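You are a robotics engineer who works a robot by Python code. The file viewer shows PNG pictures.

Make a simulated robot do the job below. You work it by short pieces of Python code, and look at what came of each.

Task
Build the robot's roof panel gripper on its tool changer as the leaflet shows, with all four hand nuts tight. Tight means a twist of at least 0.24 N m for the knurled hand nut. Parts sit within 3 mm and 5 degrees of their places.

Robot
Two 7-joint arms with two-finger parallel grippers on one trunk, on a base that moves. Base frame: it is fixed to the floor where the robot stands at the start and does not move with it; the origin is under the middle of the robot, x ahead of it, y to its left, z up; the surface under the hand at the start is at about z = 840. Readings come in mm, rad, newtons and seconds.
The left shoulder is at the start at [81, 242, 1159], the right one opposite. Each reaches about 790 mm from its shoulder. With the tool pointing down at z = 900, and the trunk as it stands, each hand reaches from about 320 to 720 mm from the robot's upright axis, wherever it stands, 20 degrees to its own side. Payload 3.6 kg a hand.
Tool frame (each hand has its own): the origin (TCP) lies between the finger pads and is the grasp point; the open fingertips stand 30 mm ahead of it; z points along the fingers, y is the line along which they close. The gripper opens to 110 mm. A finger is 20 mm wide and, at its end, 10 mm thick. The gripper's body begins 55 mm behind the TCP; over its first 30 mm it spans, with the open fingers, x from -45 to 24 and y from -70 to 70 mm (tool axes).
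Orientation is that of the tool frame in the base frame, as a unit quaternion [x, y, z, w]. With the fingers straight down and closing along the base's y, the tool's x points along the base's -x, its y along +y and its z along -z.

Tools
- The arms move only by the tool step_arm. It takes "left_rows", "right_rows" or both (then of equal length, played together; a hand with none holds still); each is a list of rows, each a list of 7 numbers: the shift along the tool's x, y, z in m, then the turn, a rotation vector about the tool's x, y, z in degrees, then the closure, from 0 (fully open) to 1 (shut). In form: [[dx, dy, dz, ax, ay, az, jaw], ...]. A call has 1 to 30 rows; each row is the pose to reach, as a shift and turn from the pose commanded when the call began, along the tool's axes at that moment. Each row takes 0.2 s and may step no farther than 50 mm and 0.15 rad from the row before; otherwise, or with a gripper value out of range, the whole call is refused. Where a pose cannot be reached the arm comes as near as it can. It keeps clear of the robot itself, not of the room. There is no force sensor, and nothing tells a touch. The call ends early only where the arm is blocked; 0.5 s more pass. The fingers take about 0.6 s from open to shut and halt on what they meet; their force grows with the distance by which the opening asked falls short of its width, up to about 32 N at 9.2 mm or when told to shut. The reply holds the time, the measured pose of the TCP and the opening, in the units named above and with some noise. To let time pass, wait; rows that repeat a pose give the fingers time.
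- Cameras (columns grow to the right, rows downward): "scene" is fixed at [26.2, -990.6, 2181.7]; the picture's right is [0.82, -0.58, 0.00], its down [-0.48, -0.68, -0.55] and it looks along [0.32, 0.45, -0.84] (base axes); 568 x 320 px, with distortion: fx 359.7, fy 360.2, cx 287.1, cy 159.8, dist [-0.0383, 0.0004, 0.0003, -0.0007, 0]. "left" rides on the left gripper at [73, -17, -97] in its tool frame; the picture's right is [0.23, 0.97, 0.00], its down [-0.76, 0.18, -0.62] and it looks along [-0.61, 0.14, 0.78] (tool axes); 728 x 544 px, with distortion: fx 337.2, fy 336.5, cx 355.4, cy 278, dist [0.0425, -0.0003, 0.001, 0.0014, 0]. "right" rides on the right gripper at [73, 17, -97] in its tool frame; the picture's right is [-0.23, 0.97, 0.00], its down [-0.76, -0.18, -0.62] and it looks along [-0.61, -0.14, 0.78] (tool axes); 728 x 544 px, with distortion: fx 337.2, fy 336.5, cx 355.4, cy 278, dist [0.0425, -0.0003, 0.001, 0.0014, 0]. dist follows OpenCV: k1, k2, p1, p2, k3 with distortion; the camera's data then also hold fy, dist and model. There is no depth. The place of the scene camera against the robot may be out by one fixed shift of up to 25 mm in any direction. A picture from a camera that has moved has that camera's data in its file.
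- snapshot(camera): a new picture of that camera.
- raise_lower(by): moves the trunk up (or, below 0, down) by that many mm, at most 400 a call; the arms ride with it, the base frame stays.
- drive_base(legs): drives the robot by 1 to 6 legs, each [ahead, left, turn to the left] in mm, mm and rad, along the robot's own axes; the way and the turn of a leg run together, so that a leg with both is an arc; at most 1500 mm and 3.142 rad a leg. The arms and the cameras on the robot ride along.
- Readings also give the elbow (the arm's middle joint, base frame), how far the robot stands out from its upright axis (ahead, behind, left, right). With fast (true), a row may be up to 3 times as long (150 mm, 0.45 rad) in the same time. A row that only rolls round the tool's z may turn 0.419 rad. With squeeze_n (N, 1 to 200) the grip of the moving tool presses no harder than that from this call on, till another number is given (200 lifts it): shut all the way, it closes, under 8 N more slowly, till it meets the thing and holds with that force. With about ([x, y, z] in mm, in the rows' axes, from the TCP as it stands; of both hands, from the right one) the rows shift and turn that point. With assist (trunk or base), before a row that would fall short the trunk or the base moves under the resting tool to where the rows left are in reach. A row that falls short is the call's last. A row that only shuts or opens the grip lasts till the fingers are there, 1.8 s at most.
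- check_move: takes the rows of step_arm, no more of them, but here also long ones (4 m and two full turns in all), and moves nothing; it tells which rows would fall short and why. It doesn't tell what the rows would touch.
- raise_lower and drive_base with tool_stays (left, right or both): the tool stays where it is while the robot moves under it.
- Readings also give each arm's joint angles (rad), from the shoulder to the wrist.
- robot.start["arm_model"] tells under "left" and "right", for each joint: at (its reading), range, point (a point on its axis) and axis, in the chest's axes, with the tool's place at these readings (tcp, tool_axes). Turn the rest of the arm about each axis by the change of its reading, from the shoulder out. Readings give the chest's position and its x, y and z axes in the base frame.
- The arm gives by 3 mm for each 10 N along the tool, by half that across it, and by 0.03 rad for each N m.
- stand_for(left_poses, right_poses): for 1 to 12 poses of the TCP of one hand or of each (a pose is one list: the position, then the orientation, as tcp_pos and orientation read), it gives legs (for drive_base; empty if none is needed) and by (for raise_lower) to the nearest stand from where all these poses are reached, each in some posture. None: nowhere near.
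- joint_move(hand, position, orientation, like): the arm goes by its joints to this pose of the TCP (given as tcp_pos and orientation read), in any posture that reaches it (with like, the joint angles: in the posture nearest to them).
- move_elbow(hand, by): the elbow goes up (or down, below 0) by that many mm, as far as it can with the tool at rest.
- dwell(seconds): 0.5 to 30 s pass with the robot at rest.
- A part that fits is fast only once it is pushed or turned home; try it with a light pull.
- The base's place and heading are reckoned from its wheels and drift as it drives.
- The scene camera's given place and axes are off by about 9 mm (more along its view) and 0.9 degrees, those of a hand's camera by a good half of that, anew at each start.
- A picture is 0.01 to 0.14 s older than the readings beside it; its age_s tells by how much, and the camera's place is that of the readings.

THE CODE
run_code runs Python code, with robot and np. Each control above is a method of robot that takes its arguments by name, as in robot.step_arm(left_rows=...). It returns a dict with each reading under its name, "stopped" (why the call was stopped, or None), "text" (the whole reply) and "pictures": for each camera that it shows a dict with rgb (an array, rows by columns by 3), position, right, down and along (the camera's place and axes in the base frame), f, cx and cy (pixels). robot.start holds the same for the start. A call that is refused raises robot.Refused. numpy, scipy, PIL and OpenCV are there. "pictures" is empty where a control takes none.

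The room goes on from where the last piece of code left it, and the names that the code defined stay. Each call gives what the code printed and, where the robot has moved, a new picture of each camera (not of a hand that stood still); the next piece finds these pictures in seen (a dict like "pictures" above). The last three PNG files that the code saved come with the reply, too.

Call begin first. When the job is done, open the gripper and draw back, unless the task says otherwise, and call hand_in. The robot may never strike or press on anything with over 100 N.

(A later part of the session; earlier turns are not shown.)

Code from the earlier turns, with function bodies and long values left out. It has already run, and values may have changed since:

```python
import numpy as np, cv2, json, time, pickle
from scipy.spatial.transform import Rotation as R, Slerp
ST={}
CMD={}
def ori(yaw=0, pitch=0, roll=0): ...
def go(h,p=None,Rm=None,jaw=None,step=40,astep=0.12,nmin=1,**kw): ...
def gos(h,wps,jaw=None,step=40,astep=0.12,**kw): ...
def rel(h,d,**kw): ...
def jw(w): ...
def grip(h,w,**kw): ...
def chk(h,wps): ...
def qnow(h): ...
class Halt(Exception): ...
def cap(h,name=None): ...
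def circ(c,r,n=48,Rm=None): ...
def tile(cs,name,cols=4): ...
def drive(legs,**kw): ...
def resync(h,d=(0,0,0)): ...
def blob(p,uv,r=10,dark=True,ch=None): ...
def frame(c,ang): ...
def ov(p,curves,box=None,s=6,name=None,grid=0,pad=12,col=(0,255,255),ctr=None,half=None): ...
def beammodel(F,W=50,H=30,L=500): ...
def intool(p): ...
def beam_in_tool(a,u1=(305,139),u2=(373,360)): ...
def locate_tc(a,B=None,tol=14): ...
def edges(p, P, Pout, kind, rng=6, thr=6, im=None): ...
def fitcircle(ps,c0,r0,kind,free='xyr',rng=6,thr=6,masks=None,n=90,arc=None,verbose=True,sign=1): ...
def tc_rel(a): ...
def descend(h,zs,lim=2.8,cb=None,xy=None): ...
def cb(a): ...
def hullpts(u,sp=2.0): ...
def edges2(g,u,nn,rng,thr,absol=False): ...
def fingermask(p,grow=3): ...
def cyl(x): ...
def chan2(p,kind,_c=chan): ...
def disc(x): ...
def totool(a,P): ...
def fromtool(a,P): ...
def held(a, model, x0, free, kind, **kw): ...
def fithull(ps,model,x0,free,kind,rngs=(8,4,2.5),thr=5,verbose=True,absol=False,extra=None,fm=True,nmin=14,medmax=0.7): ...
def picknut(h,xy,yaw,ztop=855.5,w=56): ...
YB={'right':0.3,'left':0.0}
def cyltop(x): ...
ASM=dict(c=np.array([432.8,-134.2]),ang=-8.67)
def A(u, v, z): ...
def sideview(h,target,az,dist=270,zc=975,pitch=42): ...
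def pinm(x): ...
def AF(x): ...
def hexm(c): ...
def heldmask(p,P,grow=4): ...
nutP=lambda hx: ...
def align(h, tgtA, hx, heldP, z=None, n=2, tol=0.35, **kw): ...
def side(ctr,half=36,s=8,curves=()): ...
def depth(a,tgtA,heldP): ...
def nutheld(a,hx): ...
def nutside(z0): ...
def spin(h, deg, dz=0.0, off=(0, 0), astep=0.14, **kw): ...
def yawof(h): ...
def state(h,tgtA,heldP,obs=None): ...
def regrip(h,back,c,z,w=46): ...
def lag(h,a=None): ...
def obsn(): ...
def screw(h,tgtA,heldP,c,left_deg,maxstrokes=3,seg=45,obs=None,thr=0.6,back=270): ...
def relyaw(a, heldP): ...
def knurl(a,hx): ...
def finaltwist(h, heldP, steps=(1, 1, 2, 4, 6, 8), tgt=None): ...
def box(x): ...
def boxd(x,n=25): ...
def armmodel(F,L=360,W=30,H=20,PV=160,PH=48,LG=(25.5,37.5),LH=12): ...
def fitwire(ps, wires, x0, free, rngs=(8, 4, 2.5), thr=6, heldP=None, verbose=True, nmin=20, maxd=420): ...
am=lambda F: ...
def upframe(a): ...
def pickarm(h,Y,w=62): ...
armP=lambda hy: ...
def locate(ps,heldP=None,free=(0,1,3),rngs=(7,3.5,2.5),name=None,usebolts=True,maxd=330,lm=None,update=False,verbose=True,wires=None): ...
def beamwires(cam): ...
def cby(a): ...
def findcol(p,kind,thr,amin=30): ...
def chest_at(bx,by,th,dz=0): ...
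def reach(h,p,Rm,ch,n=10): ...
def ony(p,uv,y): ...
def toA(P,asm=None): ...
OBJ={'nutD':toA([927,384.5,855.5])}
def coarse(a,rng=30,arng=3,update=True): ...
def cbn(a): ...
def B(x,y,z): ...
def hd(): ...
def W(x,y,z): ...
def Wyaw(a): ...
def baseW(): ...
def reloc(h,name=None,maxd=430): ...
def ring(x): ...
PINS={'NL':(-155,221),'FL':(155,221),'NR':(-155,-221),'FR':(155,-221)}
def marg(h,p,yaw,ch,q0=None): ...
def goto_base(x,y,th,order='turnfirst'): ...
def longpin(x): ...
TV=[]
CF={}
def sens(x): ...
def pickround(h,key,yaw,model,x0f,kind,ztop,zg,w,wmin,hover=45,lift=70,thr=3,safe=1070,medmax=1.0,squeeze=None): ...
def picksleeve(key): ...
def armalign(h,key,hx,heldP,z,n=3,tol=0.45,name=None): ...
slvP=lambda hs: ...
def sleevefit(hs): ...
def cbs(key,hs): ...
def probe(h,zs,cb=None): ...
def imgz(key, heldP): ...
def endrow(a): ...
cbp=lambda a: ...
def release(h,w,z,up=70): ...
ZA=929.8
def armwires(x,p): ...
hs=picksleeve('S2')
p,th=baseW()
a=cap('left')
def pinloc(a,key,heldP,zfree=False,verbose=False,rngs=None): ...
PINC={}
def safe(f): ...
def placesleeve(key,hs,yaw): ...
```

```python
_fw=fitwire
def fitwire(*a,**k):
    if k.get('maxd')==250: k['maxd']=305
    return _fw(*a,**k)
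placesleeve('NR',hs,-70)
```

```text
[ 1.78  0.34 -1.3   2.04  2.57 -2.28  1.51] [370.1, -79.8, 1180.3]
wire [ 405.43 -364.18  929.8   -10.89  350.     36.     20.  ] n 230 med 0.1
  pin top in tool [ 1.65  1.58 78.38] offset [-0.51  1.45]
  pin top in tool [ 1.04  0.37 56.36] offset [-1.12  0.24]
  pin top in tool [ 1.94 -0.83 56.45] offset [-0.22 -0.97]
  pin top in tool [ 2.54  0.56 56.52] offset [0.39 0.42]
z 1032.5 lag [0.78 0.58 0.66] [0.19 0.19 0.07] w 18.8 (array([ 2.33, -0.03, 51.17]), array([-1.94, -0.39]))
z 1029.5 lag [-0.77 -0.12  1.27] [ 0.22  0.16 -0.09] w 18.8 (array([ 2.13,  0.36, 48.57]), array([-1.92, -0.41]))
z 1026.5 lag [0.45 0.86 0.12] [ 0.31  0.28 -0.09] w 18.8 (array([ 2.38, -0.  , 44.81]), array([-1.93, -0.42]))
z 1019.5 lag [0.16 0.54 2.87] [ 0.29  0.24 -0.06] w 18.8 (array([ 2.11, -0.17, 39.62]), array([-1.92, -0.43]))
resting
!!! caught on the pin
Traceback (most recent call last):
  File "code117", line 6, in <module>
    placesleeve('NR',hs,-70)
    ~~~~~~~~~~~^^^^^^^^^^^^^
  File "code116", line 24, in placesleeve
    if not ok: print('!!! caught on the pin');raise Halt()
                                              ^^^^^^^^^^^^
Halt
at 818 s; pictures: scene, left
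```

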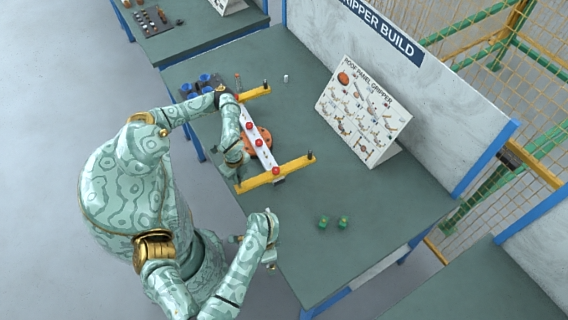

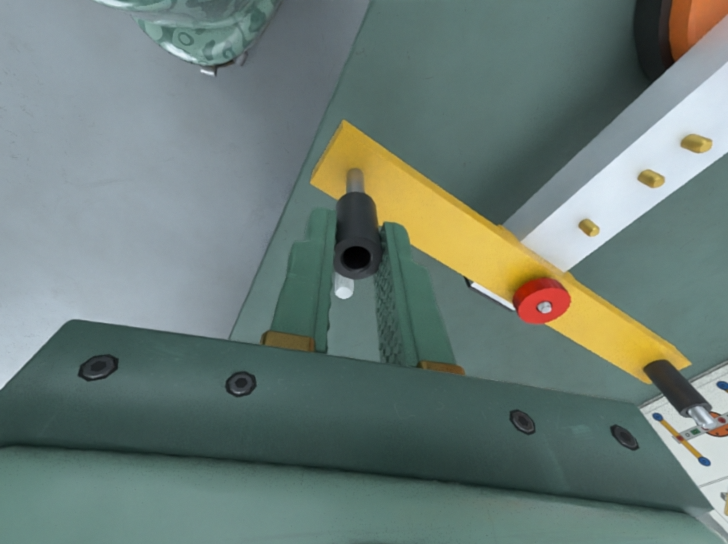

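```python
ok=descend('left',[1018,1015,1010,1003,995,988,982,979,977,975.5],lim=3.6,cb=safe(imgz('NR',slvP(hs))))
```

```text
z 1018.0 lag [-0.48  0.3   1.4 ] [ 0.16  0.06 -0.05] w 18.8 [ 1.88 -0.19 89.97]
z 1015.0 lag [0.31 1.2  1.4 ] [ 0.08 -0.02 -0.03] w 18.8 [ 2.03 -0.31 87.14]
z 1010.0 lag [-0.03  0.85  2.76] [ 0.06  0.01 -0.07] w 18.8 [ 2.01 -0.32 82.76]
z 1003.0 lag [-0.01  0.11  1.56] [-0.02 -0.    0.01] w 18.8 [ 2.01 -0.39 74.86]
z 995.0 lag [0.2  1.08 0.34] [-0.07 -0.12 -0.08] w 18.8 [ 1.73 -0.2  65.84]
z 988.0 lag [-0.55  0.97 -0.44] [ 0.02 -0.06 -0.07] w 18.8 [ 1.43  0.11 58.6 ]
z 982.0 lag [-1.5   0.71  1.05] [-0.04 -0.1  -0.09] w 18.8 [ 1.21  0.3  52.87]
z 979.0 lag [-0.55  0.77  0.61] [-0.04 -0.12 -0.07] w 18.8 [ 1.63  0.5  49.7 ]
z 977.0 lag [-0.55  0.75  2.43] [-0.12 -0.19 -0.08] w 18.8 [ 1.71  0.5  49.5 ]
z 975.5 lag [-0.48  0.73  3.83] [-0.11 -0.07 -0.08] w 18.8 [ 1.7   0.51 49.48]
resting
at 824 s; pictures: scene, left
```

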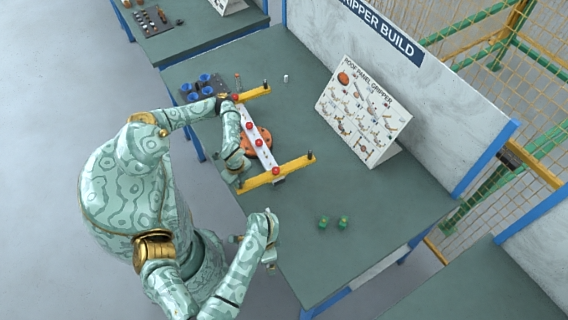

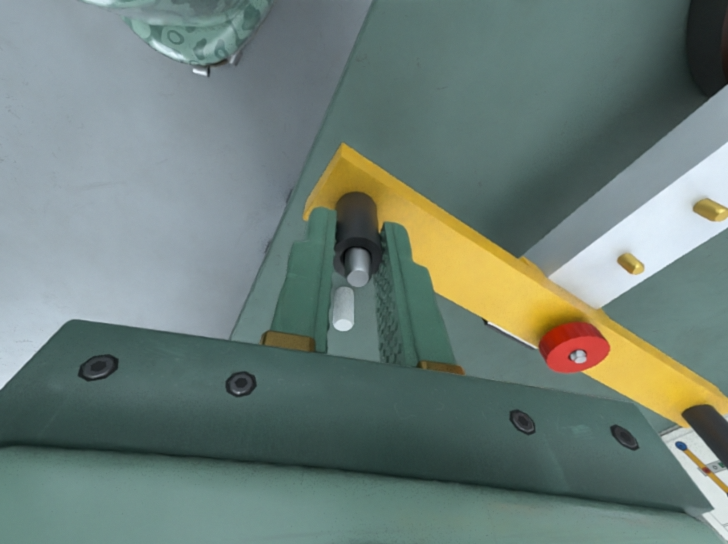

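```python
release('left',34,979.5,95)
a=cap('left');ov(a,[],ctr=A(-155,-221,950),half=80,s=3.2,name='b.png')
gos('left',[(A(-60,50,1085),ori(ASM['ang']-30))],verbose=False)
hs=picksleeve('S1')
for yaw in(0,-40,-70,-100): print(yaw,chk('left',[(A(-155,221,1075),ori(ASM['ang']+yaw)),(A(-155,221,980),ori(ASM['ang']+yaw))]))
```

```text
fit [404.12 309.43 885.     5.5 ] n [33] med 0.1
in tool [-0.68  0.72 53.76]
left pos [404.2 308.6 893.3] ypr [-1.6   0.   -0.11] w 33.7 err [-0.28 -1.57 -1.7 ] [-0.11  0.    0.13] t 834.0
fit [404.4  309.16 885.     5.5 ] n [35] med 0.13
in tool [-0.99  0.28  9.01]
left pos [404.7 308.6 893.8] ypr [-1.6   0.   -0.11] w 18.6 err [ 0.22 -1.57 -1.2 ] [-0.11  0.    0.13] t 834.5
fit [ 0.51 -0.1  -9.01  5.5 ] n [34] med 0.25
left pos [403.2 309.5 966.1] ypr [-1.49 -0.    0.  ] w 18.6 err [-1.28 -0.67  1.1 ] [0.   0.   0.24] t 836.3
fit [ 0.47 -0.06 -9.01  5.5 ] n [33] med 0.2
0 every row is in reach
-40 every row is in reach
-70 every row is in reach
-100 every row is in reach
at 836 s; pictures: scene, left, b.png, a.png
```

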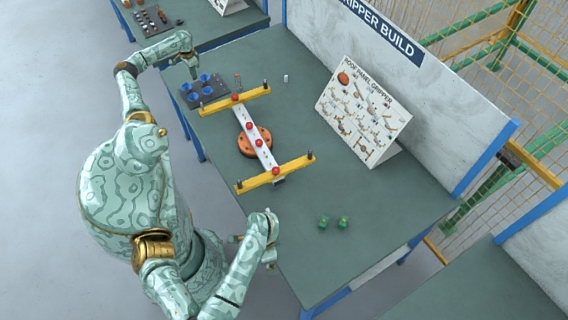

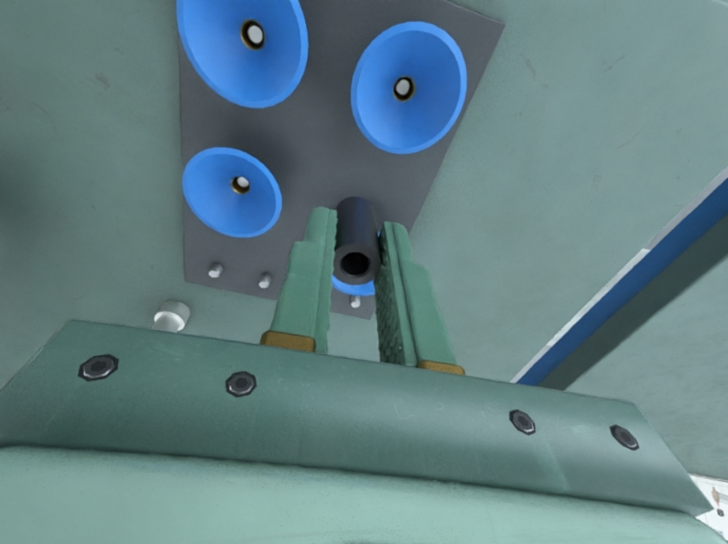

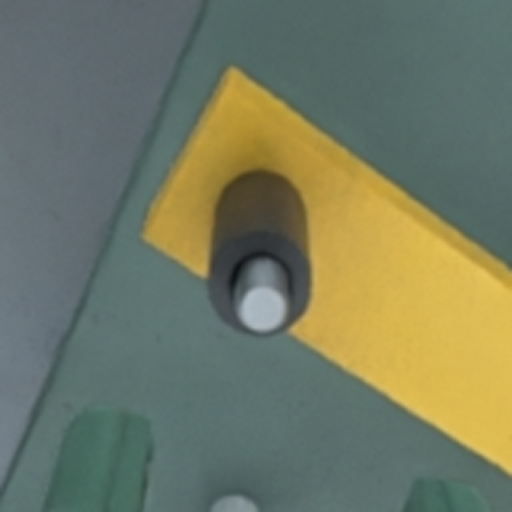

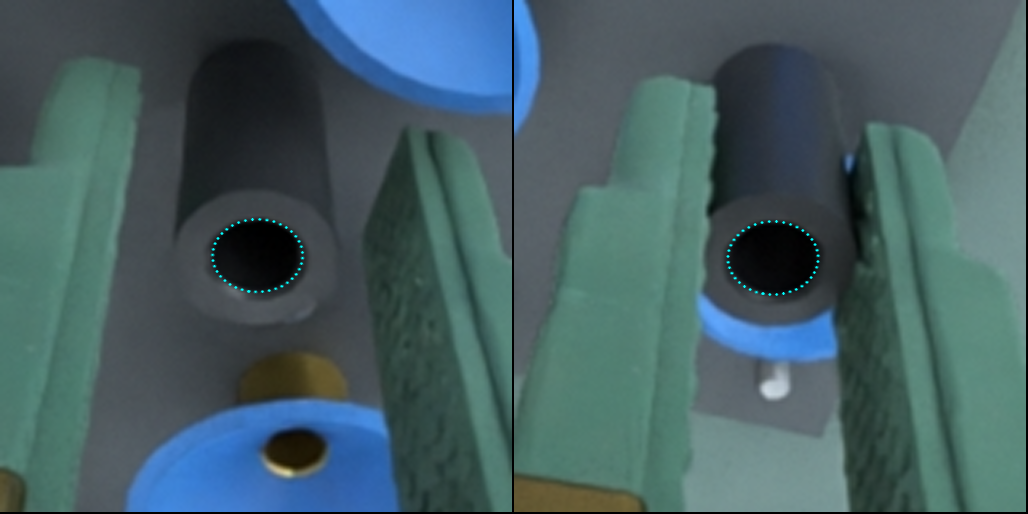

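```python
def placesleeve(key,hs,yaw):
    h='left';u,v=PINS[key];dz=-hs[2]-10;PINC.pop(key,None)
    gos(h,[(np.r_[CMD[h][0][:2],1075],None),(A(u,v,1075),ori(ASM['ang']+yaw)),(A(u,v,1060),None)],verbose=False);print(qnow(h),ST['left_elbow'])
    a,e=armalign(h,key,hs,slvP(hs),1038+dz,tol=0.55)
    c1=ov(a,[],ctr=A(u,v,960),half=80,s=3.2)
    ok=descend(h,[z+dz for z in(1033,1030,1027,1024,1018,1005,990)],lim=3.6,cb=cbs(key,hs))
    if not ok: print('!!! caught on the pin');raise Halt()
    ok=descend(h,[z+dz for z in(982,979,977,975.5)],lim=2.8,cb=safe(imgz(key,slvP(hs))))
    release(h,34,980+dz,90);a=cap(h);tile([c1,ov(a,[],ctr=A(u,v,950),half=80,s=3.2)],'b.png',2)
placesleeve('NL',hs,-30)
```

```text
[ 1.62  1.87 -1.15  2.2   2.6  -2.26  0.83] [103.7, 262.8, 1179.3]
wire [485.52  68.72 929.8  -10.77 350.    36.    20.  ] n 142 med 0.06
  pin top in tool [ 0.96 -0.42 78.39] offset [ 1.43 -0.36]
  pin top in tool [-0.36  0.37 55.57] offset [0.11 0.43]
z 1032.0 lag [-0.17 -0.75  0.71] [-0.13 -0.12 -0.05] w 18.6 (array([-0.34,  0.08, 50.68]), array([ 0.5 , -0.13]))
z 1029.0 lag [-0.11  0.61 -0.43] [-0.09 -0.01 -0.02] w 18.6 (array([-0.42, -0.16, 46.93]), array([ 0.51, -0.15]))
z 1026.0 lag [0.04 0.28 0.49] [-0.08 -0.08 -0.  ] w 18.6 (array([-0.31, -0.33, 44.54]), array([ 0.5 , -0.16]))
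z 1023.0 lag [-1.1   0.72  0.47] [-0.19 -0.1  -0.03] w 18.6 (array([-0.62, -0.25, 41.53]), array([ 0.5 , -0.15]))
z 1017.0 lag [ 0.63 -0.07  0.43] [-0.11 -0.1  -0.01] w 18.6 (array([-0.05, -0.48, 35.5 ]), array([ 0.51, -0.13]))
z 1004.0 lag [ 0.19 -0.08 -0.17] [-0.16 -0.08  0.03] w 18.6 (array([-0.39, -0.18, 22.1 ]), array([ 0.52, -0.13]))
z 989.0 lag [-0.9  -0.35 -0.02] [-0.15 -0.08  0.02] w 18.6 (array([-0.47,  0.46,  7.2 ]), array([ 0.47, -0.16]))
z 981.0 lag [-0.69 -0.55 -1.15] [-0.13 -0.06 -0.  ] w 18.6 [ 0.03 -0.01 50.09]
z 978.0 lag [ 0.09 -0.64  0.73] [-0.09 -0.05  0.02] w 18.6 [-0.09 -0.24 47.49]
z 976.0 lag [ 0.37 -0.78  2.45] [-0.11 -0.11  0.03] w 18.6 [ 0.2  -0.32 47.18]
z 974.5 lag [ 0.28 -0.76  3.77] [-0.04 -0.22 -0.02] w 18.6 [ 0.2  -0.32 47.18]
resting
at 848 s; pictures: scene, left, b.png
```

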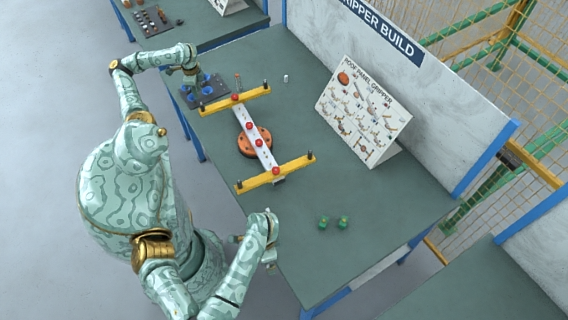

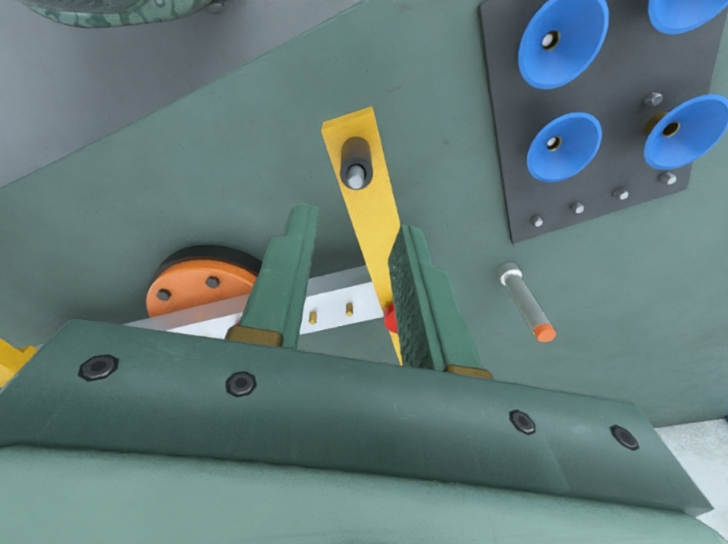

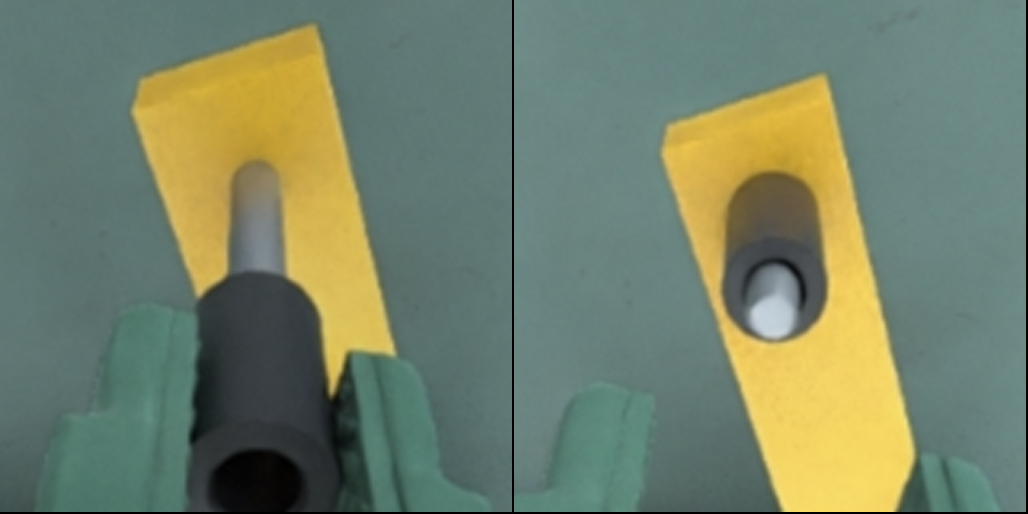

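```python
x=CF['C3'];hh=fithull(TV,disc,[x[0],x[1],861,6],range(4),'orange',rngs=(6,3,2.5),thr=3,medmax=2);print(hh[:3]-x[:3])
x=CF['C4'];hh=fithull(TV,disc,[x[0],x[1],861,6],range(4),'orange',rngs=(6,3,2.5),thr=3,medmax=2);print(hh[:3]-x[:3])
OBJ['C1']=OBJ['C1']*[1,1,0]+[0,0,876.7]
def pickcup(key,yaw=0): return pickround('left',key,Wyaw(yaw),ring,lambda c,z:[c[0],c[1],z,28.1],'blue',876.7,896.5,67,45,thr=6,medmax=1.6,hover=50)
hc_=pickcup('C1')
```

```text
fit [426.3  243.48 860.74   5.94] n [35, 30, 35] med 0.2
[  0.04  -0.09 -16.11]
fit [459.89 328.57 860.44   5.85] n [27, 24, 26] med 0.16
[  0.06   0.06 -16.01]
fit [349.76 250.13 876.7   28.1 ] n [161] med 0.19
in tool [-1.82  0.98 69.67]
left pos [349.9 251.4 897.3] ypr [-1.83  0.   -0.23] w 66.7 err [-0.81 -0.08  0.8 ] [-0.23  0.   -0.1 ] t 852.6
fit [349.97 249.21 876.7   28.1 ] n [198] med 0.17
in tool [ 0.08 -2.61 20.05]
Traceback (most recent call last):
  File "code121", line 6, in <module>
    hc_=pickcup('C1')
  File "code121", line 5, in pickcup
    def pickcup(key,yaw=0): return pickround('left',key,Wyaw(yaw),ring,lambda c,z:[c[0],c[1],z,28.1],'blue',876.7,896.5,67,45,thr=6,medmax=1.6,hover=50)
                                   ~~~~~~~~~^^^^^^^^^^^^^^^^^^^^^^^^^^^^^^^^^^^^^^^^^^^^^^^^^^^^^^^^^^^^^^^^^^^^^^^^^^^^^^^^^^^^^^^^^^^^^^^^^^^^^^^^^^^^
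  File "code107", line 13, in pickround
    if abs(d[1])>2.5 or abs(d[0])>3: raise Halt()
                                     ^^^^^^^^^^^^
Halt
at 853 s; pictures: scene, left
```

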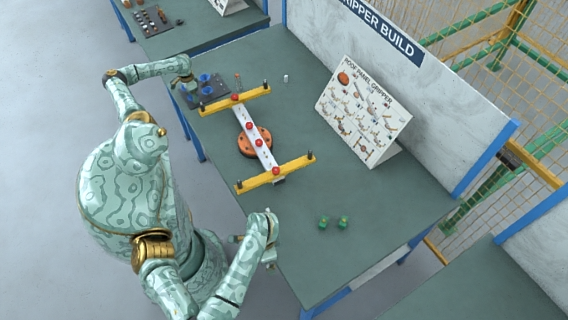

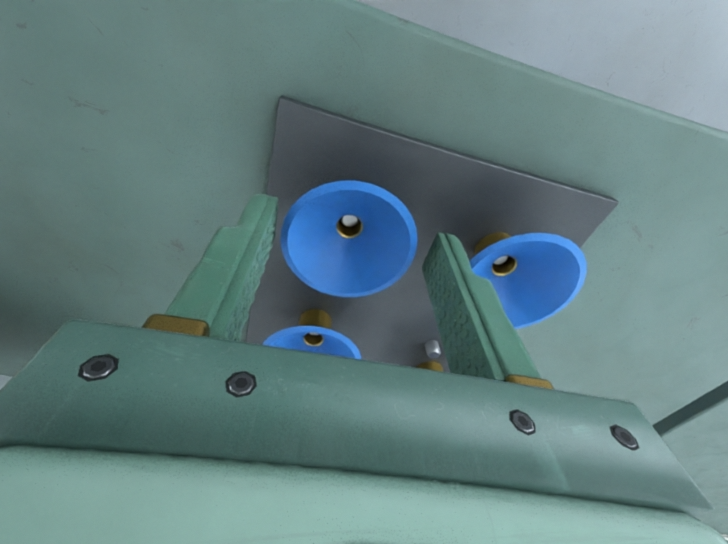

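```python
def cupwires(x,p): # rim centre x,y,z ; tilt about y (deg), tilt about x (deg)
    Q=R.from_euler('yx',[x[3],x[4]],degrees=True);T=lambda P:Q.apply(P)+x[:3]
    return [(T(circ([0,0,0],28.1,120)),T(circ([0,0,0],29,120)),'blue'),(T(circ([0,0,-16.05],5.9,50)),T(circ([0,0,-16.05],6.5,50)),'orange')]
def cupheld(a,x0):
    q=upframe(a);x=fitwire([q],cupwires,x0,[0,1,2],rngs=(6,3),thr=3,verbose=False);x=fitwire([q],cupwires,x,range(5),rngs=(4,2.5),thr=3,verbose=False)
    stem=R.from_euler('yx',[x[3],x[4]],degrees=True).apply([0,0,-31.7])+x[:3];return x,stem,q
def pickround(h,key,yaw,model,x0f,kind,ztop,zg,w,wmin,hover=45,lift=70,thr=3,safe=1085,medmax=1.0,resume=False,fitkw={}):
    c=A(*OBJ[key]);x=np.array(x0f(c,ztop),float)
    if not resume:
        p0=CMD[h][0];zs=max(p0[2],safe) if np.linalg.norm(p0[:2]-c[:2])>100 else max(p0[2],zg+hover)
        gos(h,[(np.r_[p0[:2],zs],None),(np.r_[c[:2],zs],ori(yaw)),(np.r_[c[:2],zg+hover],None)],jaw=jw(w),verbose=False)
        a=cap(h);x=fithull([a],model,x,[0,1],kind,rngs=(9,5,2.5),thr=thr,medmax=medmax,nmin=20,**fitkw);d=totool(a,x[:3]);print('in tool',d)
        if np.linalg.norm(x[:2]-c[:2])>7: print('moved?');raise Halt()
        tgt=CMD[h][0]+CMD[h][1].apply([d[0],d[1]-YB[h],0])*0.7;tgt[2]=zg
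        go(h,tgt,step=12)
    for it in range(3):
        a=cap(h);x=fithull([a],model,x,[0,1],kind,rngs=(8,4,2.5),thr=thr,medmax=medmax,nmin=20,**fitkw);d=totool(a,x[:3]);print('in tool',d);c1=ov(a,[model(x)],ctr=x[:3],half=90,s=3)
        if abs(d[1])>5 or abs(d[0])>5: raise Halt()
        if (abs(d[1]-YB[h])<1.0 and abs(d[0])<1.8) or it==2: break
        rel(h,CMD[h][1].apply([d[0],d[1]-YB[h],0])*[.9,.9,0],verbose=False)
    grip(h,0)
    if ST[h+'_gripper_width']<wmin: raise Halt()
    x0=np.array(x0f([-d[0],0],-d[2]),float);a=cap(h);x1,q=held(a,model,x0,[0,1],kind,rngs=(6,3,2.5),thr=thr,medmax=3,**fitkw)
    rel(h,[0,0,20],step=7,verbose=False);rel(h,[0,0,lift-20],step=25)
    a=cap(h);x2,q=held(a,model,x1,[0,1],kind,rngs=(6,3,2.5),thr=thr,medmax=3,**fitkw)
    tile([c1,ov(q,[model(x2)],ctr=x2[:3],half=90,s=3)],'a.png',2);return x2
def pickcup(key,yaw=0,**kw):
    x=pickround('left',key,Wyaw(yaw),ring,lambda c,z:[c[0],c[1],z,28.1],'blue',876.7,896.5,67,45,thr=6,medmax=1.6,hover=50,**kw)
    x,stem,q=cupheld(cap('left'),[*x[:3],0,0]);print('cup',x,'stem end',stem);return x,stem
hcup,stem=pickcup('C1',resume=True)
```

```text
fit [349.97 249.2  876.7   28.1 ] n [198] med 0.16
in tool [ 0.08 -2.62 20.05]
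fit [349.21 249.7  876.7   28.1 ] n [185] med 0.2
in tool [ 0.57  0.33 19.95]
left pos [348.4 248.9 897. ] ypr [-1.83 -0.11 -0.12] w 54.5 err [-2.16 -0.23  0.5 ] [-0.11  0.12 -0.1 ] t 854.0
fit [ -0.97   0.03 -19.95  28.1 ] n [142] med 0.11
left pos [350.5 247.2 966.2] ypr [-1.83  0.   -0.11] w 54.5 err [-0.06 -1.93 -0.3 ] [-0.11  0.   -0.1 ] t 855.9
fit [ -0.94   0.04 -19.95  28.1 ] n [104] med 0.1
cup [ -0.89   0.05 -20.01  -0.01  -0.04] stem end [ -0.89   0.03 -51.71]
at 856 s; pictures: scene, left, a.png
```

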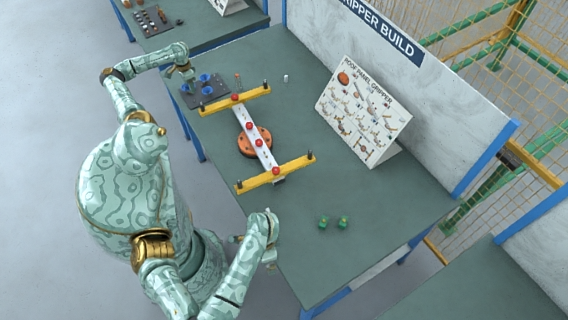

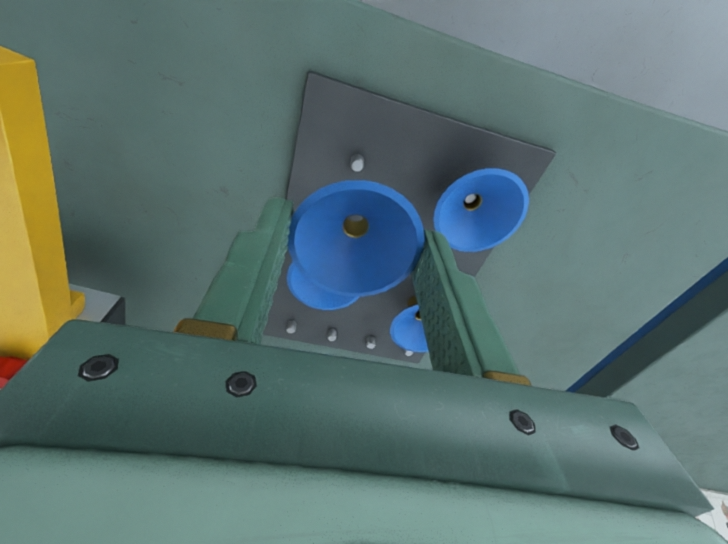

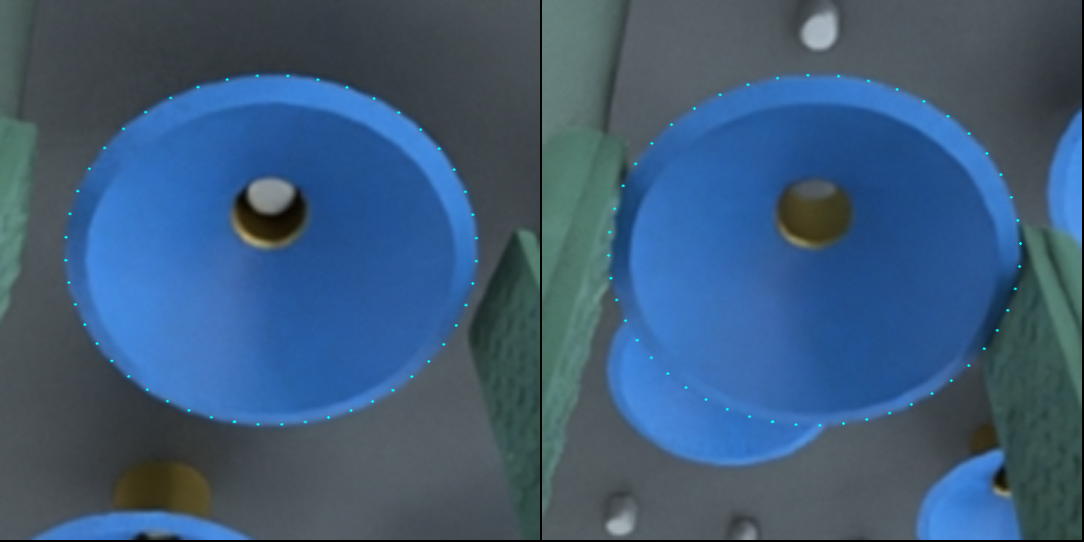

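```python
import inspect
print(chk('left',[(np.r_[CMD['left'][0][:2],1090],CMD['left'][1]),(A(*PINS['NL'],1090),ori(ASM['ang']-30)),(A(*PINS['NL'],1020),ori(ASM['ang']-30))]))
```

```text
every row is in reach
at 856 s; pictures: scene
```

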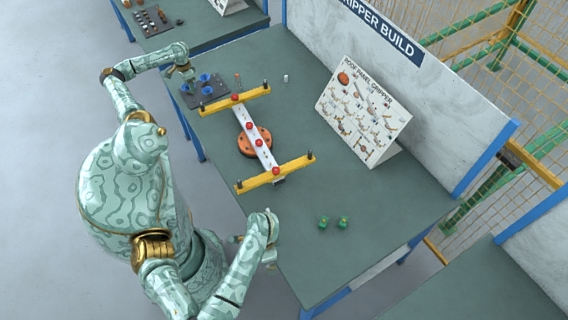

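```python
cupP=lambda hc: np.vstack([circ([hc[0],hc[1],hc[2]],29,40),circ([hc[0],hc[1],hc[2]-31.7],9,20)])
h='left';key='NL';u,v=PINS[key];PINC.pop(key,None)
gos(h,[(np.r_[CMD[h][0][:2],1095],None),(A(u,v,1095),ori(ASM['ang']-30)),(A(u,v,1065),None)],verbose=False);print(qnow(h),ST['left_elbow'])
a=cap(h);F=pinloc(a,key,cupP(hcup),verbose=True);print(totool(a,F([u,0,52])))
ov(a,[circ(F([u,0,0]),10,26),circ(F([u,0,40]),10,26),circ(F([u,0,52]),4,16)]+am(F)[:6],ctr=F([u,0,30]),half=120,s=3.5,name='a.png')
print(cupheld(a,hcup)[:2])
```

```text
[ 1.49  1.87 -1.05  2.19  2.57 -2.19  0.79] [106.4, 258.9, 1198.4]
wire [485.55  68.7  929.8  -10.93 350.    36.    20.  ] n 103 med 0.07
[ 1.93  0.42 82.89]
(array([ -0.72,   0.1 , -20.47,  -0.03,   0.03]), array([ -0.7 ,   0.11, -52.17]))
at 858 s; pictures: scene, left, a.png
```

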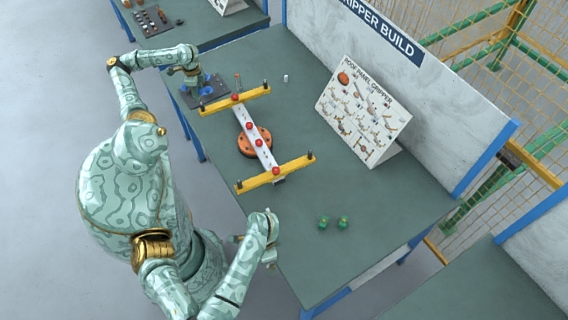

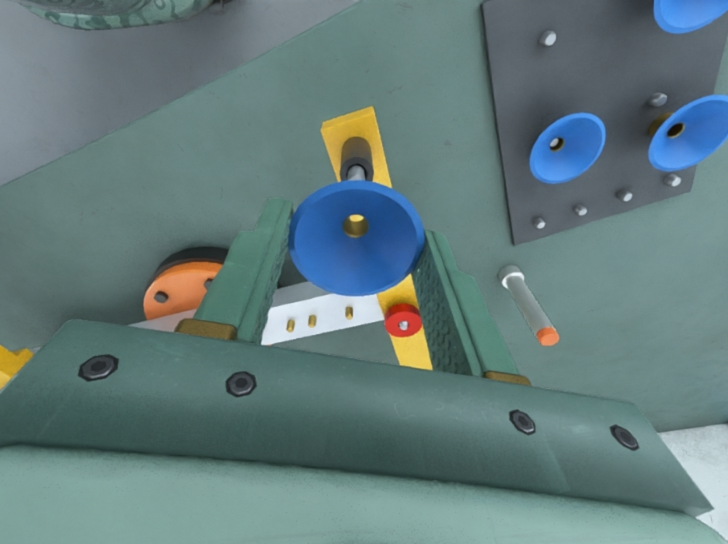

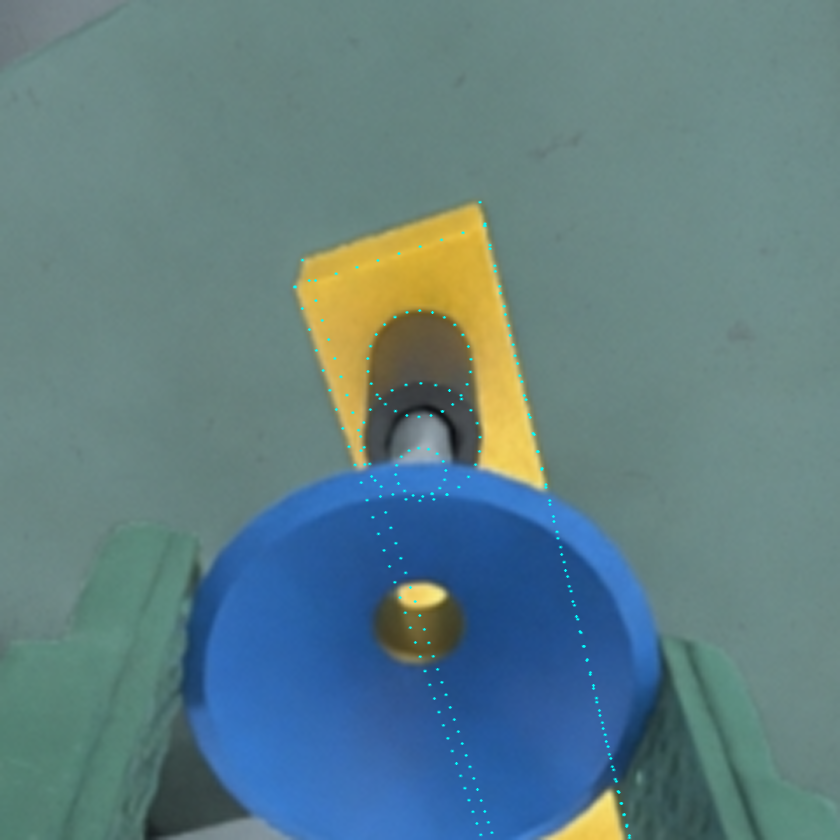

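```python
def cbc(key,hc):
    def f(a):
        try: d=totool(a,pinloc(a,key,cupP(hc),zfree=False,rngs=(5,2.5))([PINS[key][0],0,52]))
        except Halt: d=None
        try: x=cupheld(a,hc)[0]
        except Halt: x=None
        return d,x
    return f
hcup,stem,_=cupheld(a,hcup)
a,e=armalign(h,key,stem,cupP(hcup),1039,tol=0.5)
print(cupheld(a,hcup)[:2])
c1=ov(a,[],ctr=A(u,v,970),half=100,s=3.2)
ok=descend(h,[1035,1032,1030,1028,1026],lim=3.0,cb=cbc(key,hcup))
a=cap(h);tile([c1,ov(a,[],ctr=A(u,v,970),half=100,s=3.2)],'b.png',2)
```

```text
wire [485.56  68.75 929.8  -10.91 350.    36.    20.  ] n 103 med 0.07
  pin top in tool [ 1.93  0.41 82.89] offset [1.23 0.3 ]
  pin top in tool [-0.48 -1.46 57.19] offset [-1.18 -1.58]
  pin top in tool [ 0.38  0.46 57.52] offset [-0.32  0.35]
(array([ -0.74,   0.09, -20.42,  -0.18,  -0.  ]), array([ -0.64,   0.09, -52.12]))
z 1035.0 lag [ 0.71 -0.08 -0.52] [0.03 0.3  0.06] w 54.5 (array([ 1.02,  0.06, 52.86]), array([ -0.67,   0.11, -20.56,  -0.34,   0.  ]))
z 1032.0 lag [-0.49  0.36  0.21] [-0.07  0.19  0.06] w 54.5 (array([ 0.36, -0.08, 50.34]), array([ -0.64,   0.13, -20.6 ,  -0.37,  -0.03]))
z 1030.0 lag [0.12 1.43 0.1 ] [-0.07  0.12  0.04] w 54.5 (array([ 0.39, -0.08, 48.27]), array([ -0.73,   0.09, -20.47,  -0.49,  -0.03]))
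z 1028.0 lag [0.08 0.59 0.07] [-0.09  0.15  0.07] w 54.5 (array([ 0.01, -0.  , 46.25]), array([ -0.72,   0.09, -20.48,  -1.02,  -0.12]))
z 1026.0 lag [-0.33  0.44 -0.33] [0.01 0.25 0.09] w 54.5 (array([ 0.38, -0.26, 43.99]), array([ -0.77,   0.07, -20.38,  -0.96,  -0.1 ]))
at 864 s; pictures: scene, left, b.png
```

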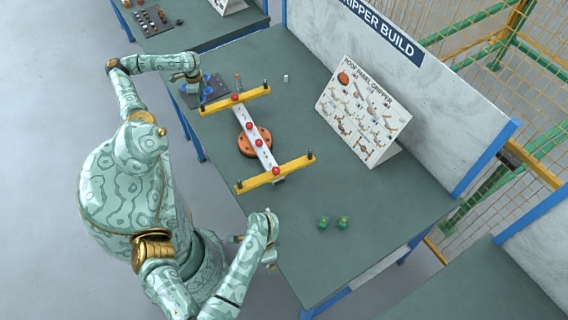

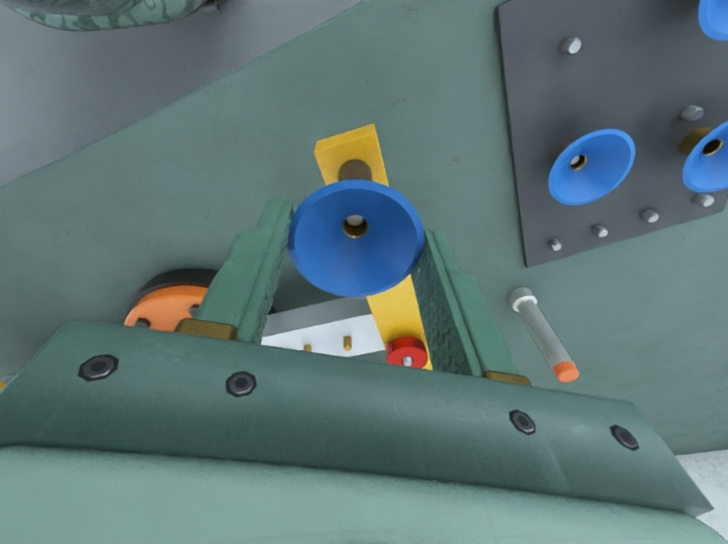

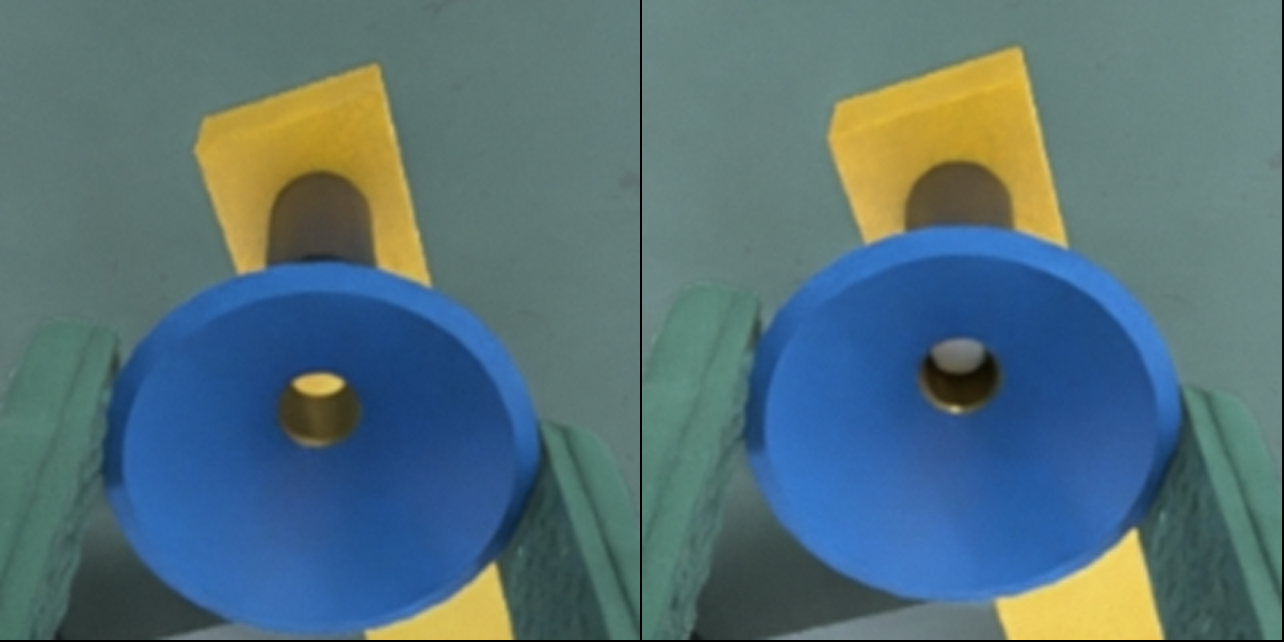

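```python
def cbz(key,hc):
    def f(a):
        try: d=imgz(key,cupP(hc))(a)
        except Halt: d=None
        try: x=cupheld(a,hc)[0]
        except Halt: x=None
        return d,x
    return f
probe(h,[1024,1022,1020,1018,1016],cb=cbz(key,hcup))
a=cap(h);ov(a,[],ctr=A(u,v,970),half=100,s=4,name='b.png')
```

```text
z 1024.0 lag [-0.54  1.2  -0.4 ] true z 1023.6 w 54.5 (array([ 0.21, -0.08, 93.98]), array([ -0.81,   0.06, -20.29,  -0.89,  -0.13]))
z 1022.0 lag [-0.72  0.32  0.83] true z 1022.8 w 54.5 (array([ 0.04,  0.19, 92.57]), array([ -0.88,   0.06, -20.16,  -1.07,  -0.14]))
z 1020.0 lag [-0.92  0.35  1.21] true z 1021.2 w 54.5 (array([-0.13,  0.29, 91.29]), array([ -0.85,   0.08, -20.23,  -1.7 ,  -0.23]))
z 1018.0 lag [-0.23 -0.19  3.39] true z 1021.4 w 54.5 (array([ 0.82,  0.14, 91.37]), array([ -0.84,   0.06, -20.18,  -0.11,  -0.01]))
z 1016.0 lag [-0.35 -0.16  5.3 ] true z 1021.3 w 54.5 (array([ 0.88,  0.15, 91.41]), array([ -0.8 ,   0.07, -20.25,  -0.09,  -0.02]))
at 866 s; pictures: scene, left, b.png
```

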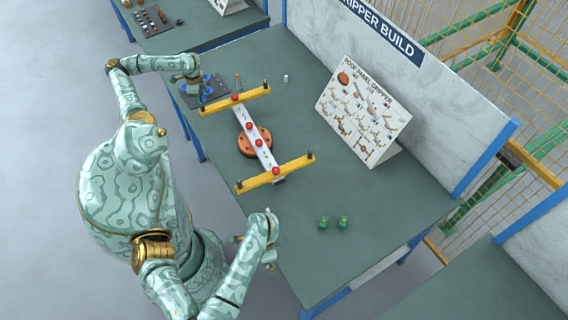

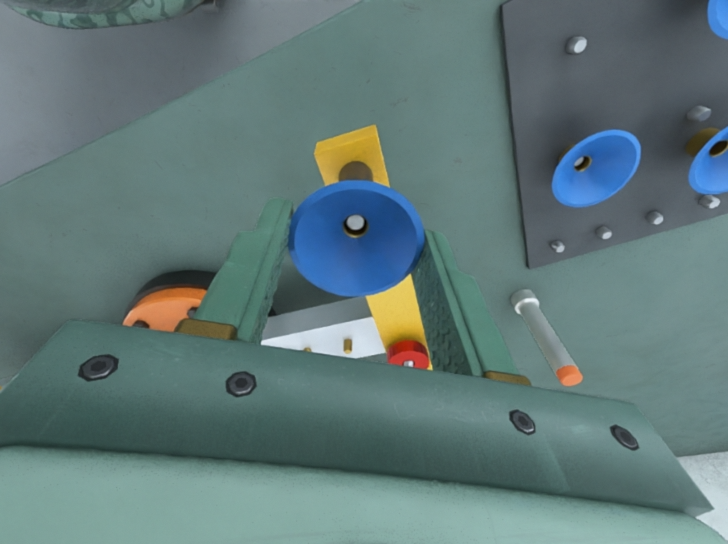

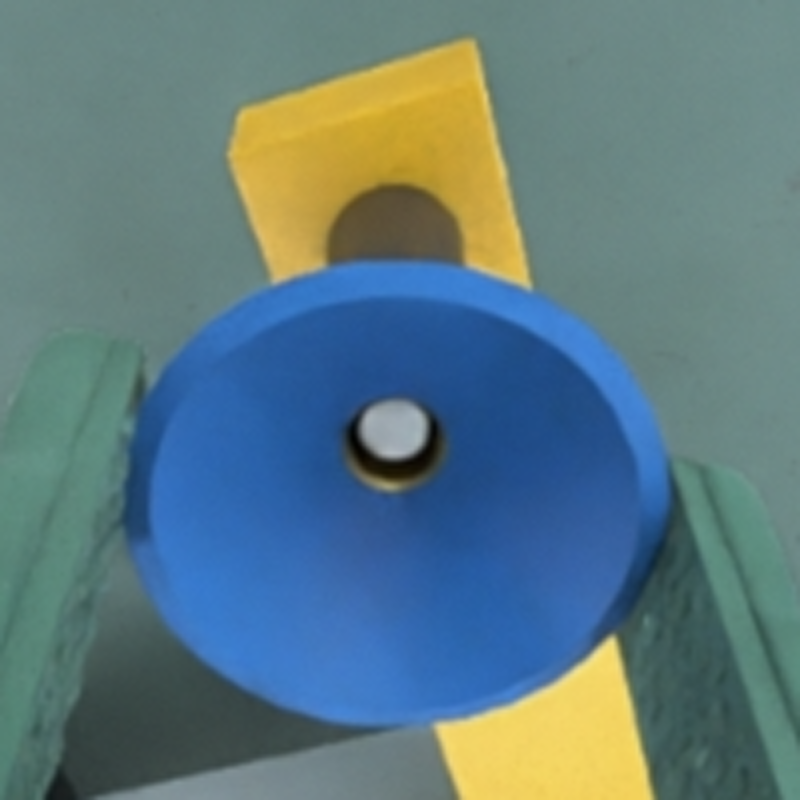

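```python
probe(h,[1021,1023,1024.5],cb=cbz(key,hcup))
```

```text
z 1021.0 lag [-0.27 -0.11  0.46] true z 1021.5 w 54.5 (array([ 0.88,  0.15, 91.47]), array([ -0.82,   0.07, -20.21,  -0.09,  -0.01]))
z 1023.0 lag [-0.18 -0.13 -1.48] true z 1021.5 w 54.5 (array([ 0.85,  0.18, 91.4 ]), array([ -0.84,   0.06, -20.17,  -0.07,  -0.02]))
z 1024.5 lag [-0.14 -0.13 -2.91] true z 1021.6 w 54.5 (array([ 0.82,  0.15, 91.39]), array([ -0.83,   0.06, -20.19,  -0.1 ,  -0.03]))
at 867 s; pictures: scene
```

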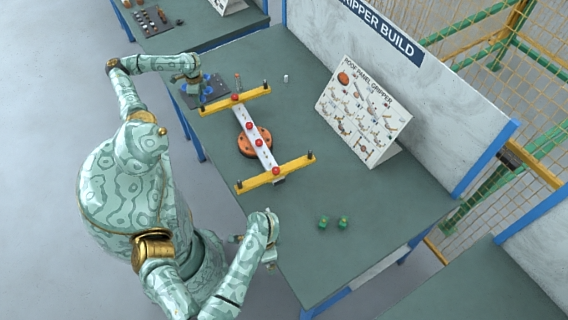

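```python
release(h,68,1021.5,75);a=cap(h);c0=ov(a,[],ctr=A(u,v,980),half=90,s=3.5,name='b.png')
hcup,stem=pickcup('C2')
```

```text
fit [355.84 327.28 876.7   28.1 ] n [162] med 0.17
in tool [-0.29 -2.18 71.19]
left pos [355.8 326.2 897. ] ypr [-1.72 -0.    0.23] w 66.9 err [-0.63  0.14  0.5 ] [ 0.23 -0.    0.01] t 874.2
fit [355.48 326.72 876.7   28.1 ] n [191] med 0.11
in tool [ 0.15  0.06 20.23]
left pos [356.2 325.9 897.1] ypr [-1.72 -0.    0.23] w 54.4 err [-0.23 -0.16  0.6 ] [ 0.23 -0.    0.01] t 875.2
fit [ -0.23   0.08 -20.23  28.1 ] n [141] med 0.26
left pos [355.6 325.4 966.4] ypr [-1.72 -0.12  0.23] w 54.4 err [-0.83 -0.66 -0.1 ] [0.23 0.11 0.01] t 877.1
fit [ -0.21   0.08 -20.23  28.1 ] n [124] med 0.2
cup [ -0.28   0.07 -20.03  -0.14  -0.35] stem end [ -0.2   -0.13 -51.73]
at 877 s; pictures: scene, left, b.png, a.png
```

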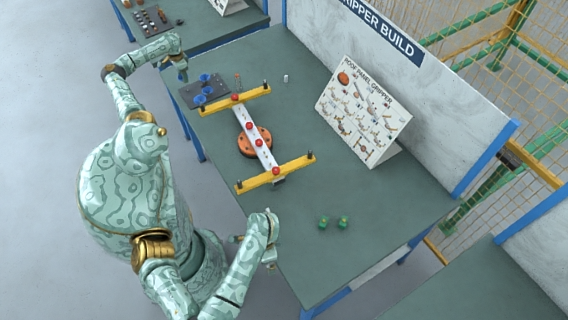

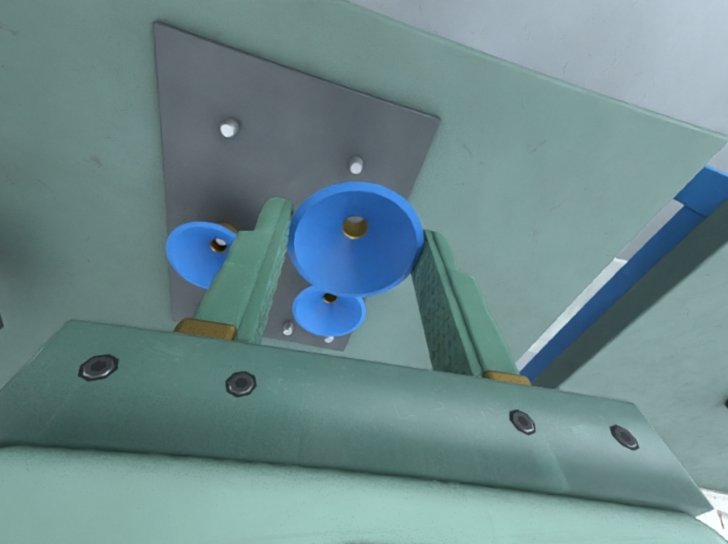

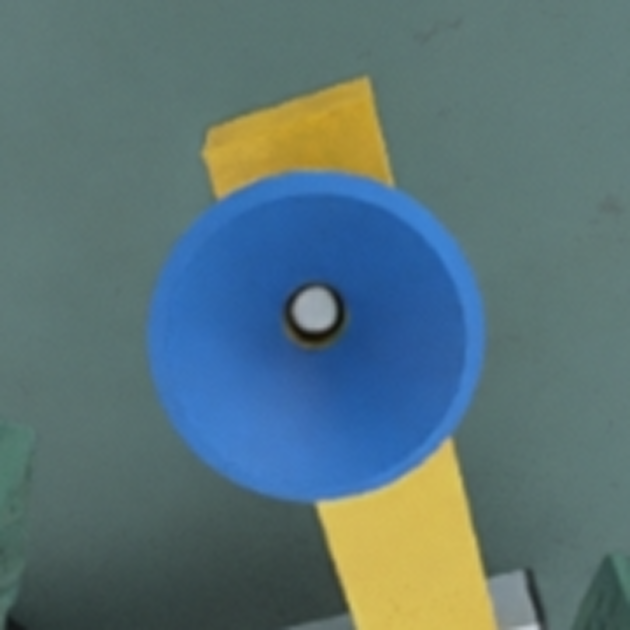

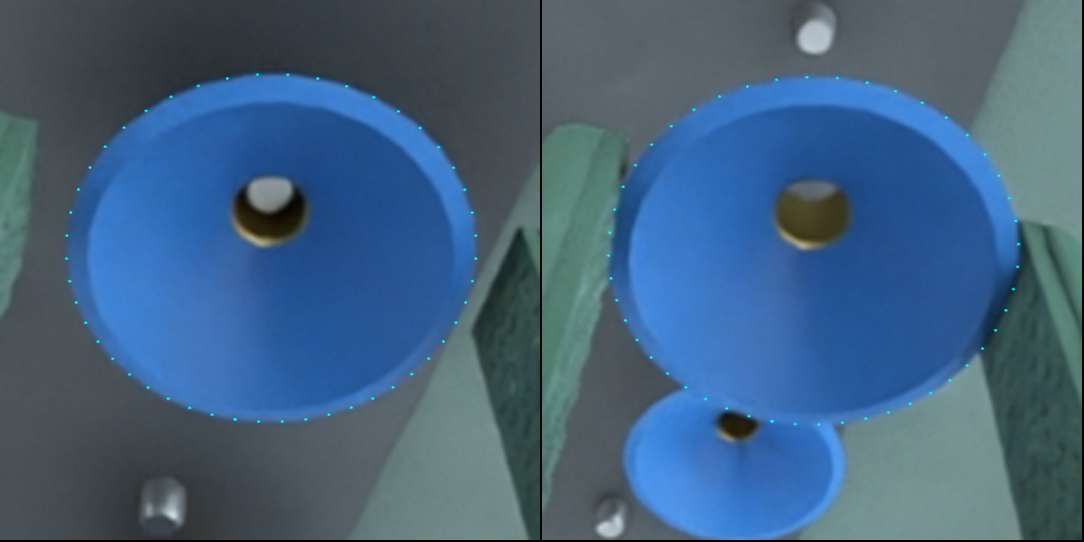

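```python
def placecup(key,hc,yaw,via=[],zt=1100):
    h='left';u,v=PINS[key];PINC.pop(key,None)
    gos(h,[(np.r_[CMD[h][0][:2],zt],None)]+via+[(A(u,v,zt),ori(ASM['ang']+yaw)),(A(u,v,1065),None)],verbose=False);print(qnow(h),ST['left_elbow'])
    a=cap(h);hc,stem,_=cupheld(a,hc);print(hc,stem)
    if abs(hc[3])>2 or abs(hc[4])>2: raise Halt()
    a,e=armalign(h,key,stem,cupP(hc),1039,tol=0.55)
    c1=ov(a,[],ctr=A(u,v,970),half=100,s=3.2)
    for z in [1035,1032,1030,1028,1025]:
        go(h,np.r_[CMD[h][0][:2],z],verbose=False,step=10);a=cap(h);e,er=lag(h,a);d,x=cbc(key,hc)(a);print(z,'lag',e,d,x)
        if e[2]>3 or x is None or abs(x[3])>3.5 or abs(x[4])>3.5 or x[2]>hc[2]+1.5: print('!!! caught');raise Halt()
    probe(h,[1021,1018,1016,1021,1024],cb=cbz(key,hc))
    a=cap(h);tile([c1,ov(a,[],ctr=A(u,v,970),half=100,s=3.2)],'b.png',2)
print(chk('left',[(np.r_[CMD['left'][0][:2],1100],CMD['left'][1]),(A(*PINS['NR'],1100),ori(ASM['ang']-70)),(A(*PINS['NR'],1015),ori(ASM['ang']-70))]))
```

```text
left hand would fall short: row 2, 3 (row 2: joint 2 at its end (1 is at the shoulder); short by 61.0 mm and 0.14 rad; another posture of the arm reaches the last pose; with assist the robot looks for a place from which the rows are in reach)
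at 877 s; pictures: scene
```

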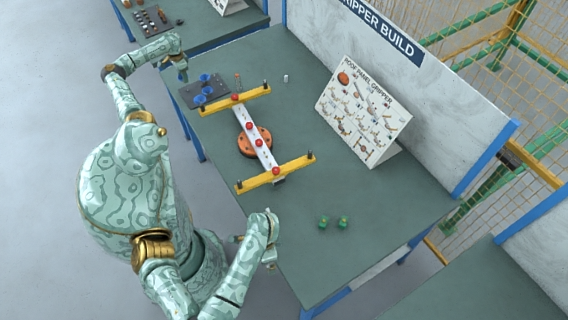

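```python
print(A(*PINS['NR'],1100),qnow('left'),ST['chest_position'] if 'chest_position' in ST else [k for k in ST.keys()])
p0=(np.r_[CMD['left'][0][:2],1090],CMD['left'][1])
for yaw in(-50,-70,-85,-100):
  for via in ([],[(A(-100,100,1085),ori(ASM['ang']-40))]):
    print(yaw,len(via),chk('left',[p0]+via+[(A(*PINS['NR'],1075),ori(ASM['ang']+yaw)),(A(*PINS['NR'],1015),ori(ASM['ang']+yaw))]))
```

```text
[ 252.93 -336.67 1100.  ] [ 1.69  1.98 -1.57  1.51  2.17 -1.85  0.46] ['stopped', 'text', 't', 'left_tcp_pos', 'left_orientation', 'left_gripper_width', 'left_joint angles', 'left_elbow', 'right_tcp_pos', 'right_orientation', 'right_gripper_width', 'right_joint angles', 'right_elbow', 'trunk travel left (down, up)', 'robot x, y, heading', 'stands out', 'chest position', 'chest axes', 'arm_model', 'right hand out of reach, approached as far as the arm can', "right joints allow a turn about the tool's z of", 'taken', "left joints allow a turn about the tool's z of"]
-50 0 every row is in reach
-50 1 every row is in reach
-70 0 every row is in reach
-70 1 every row is in reach
-85 0 every row is in reach
-85 1 every row is in reach
-100 0 every row is in reach
-100 1 every row is in reach
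at 877 s; pictures: scene
```

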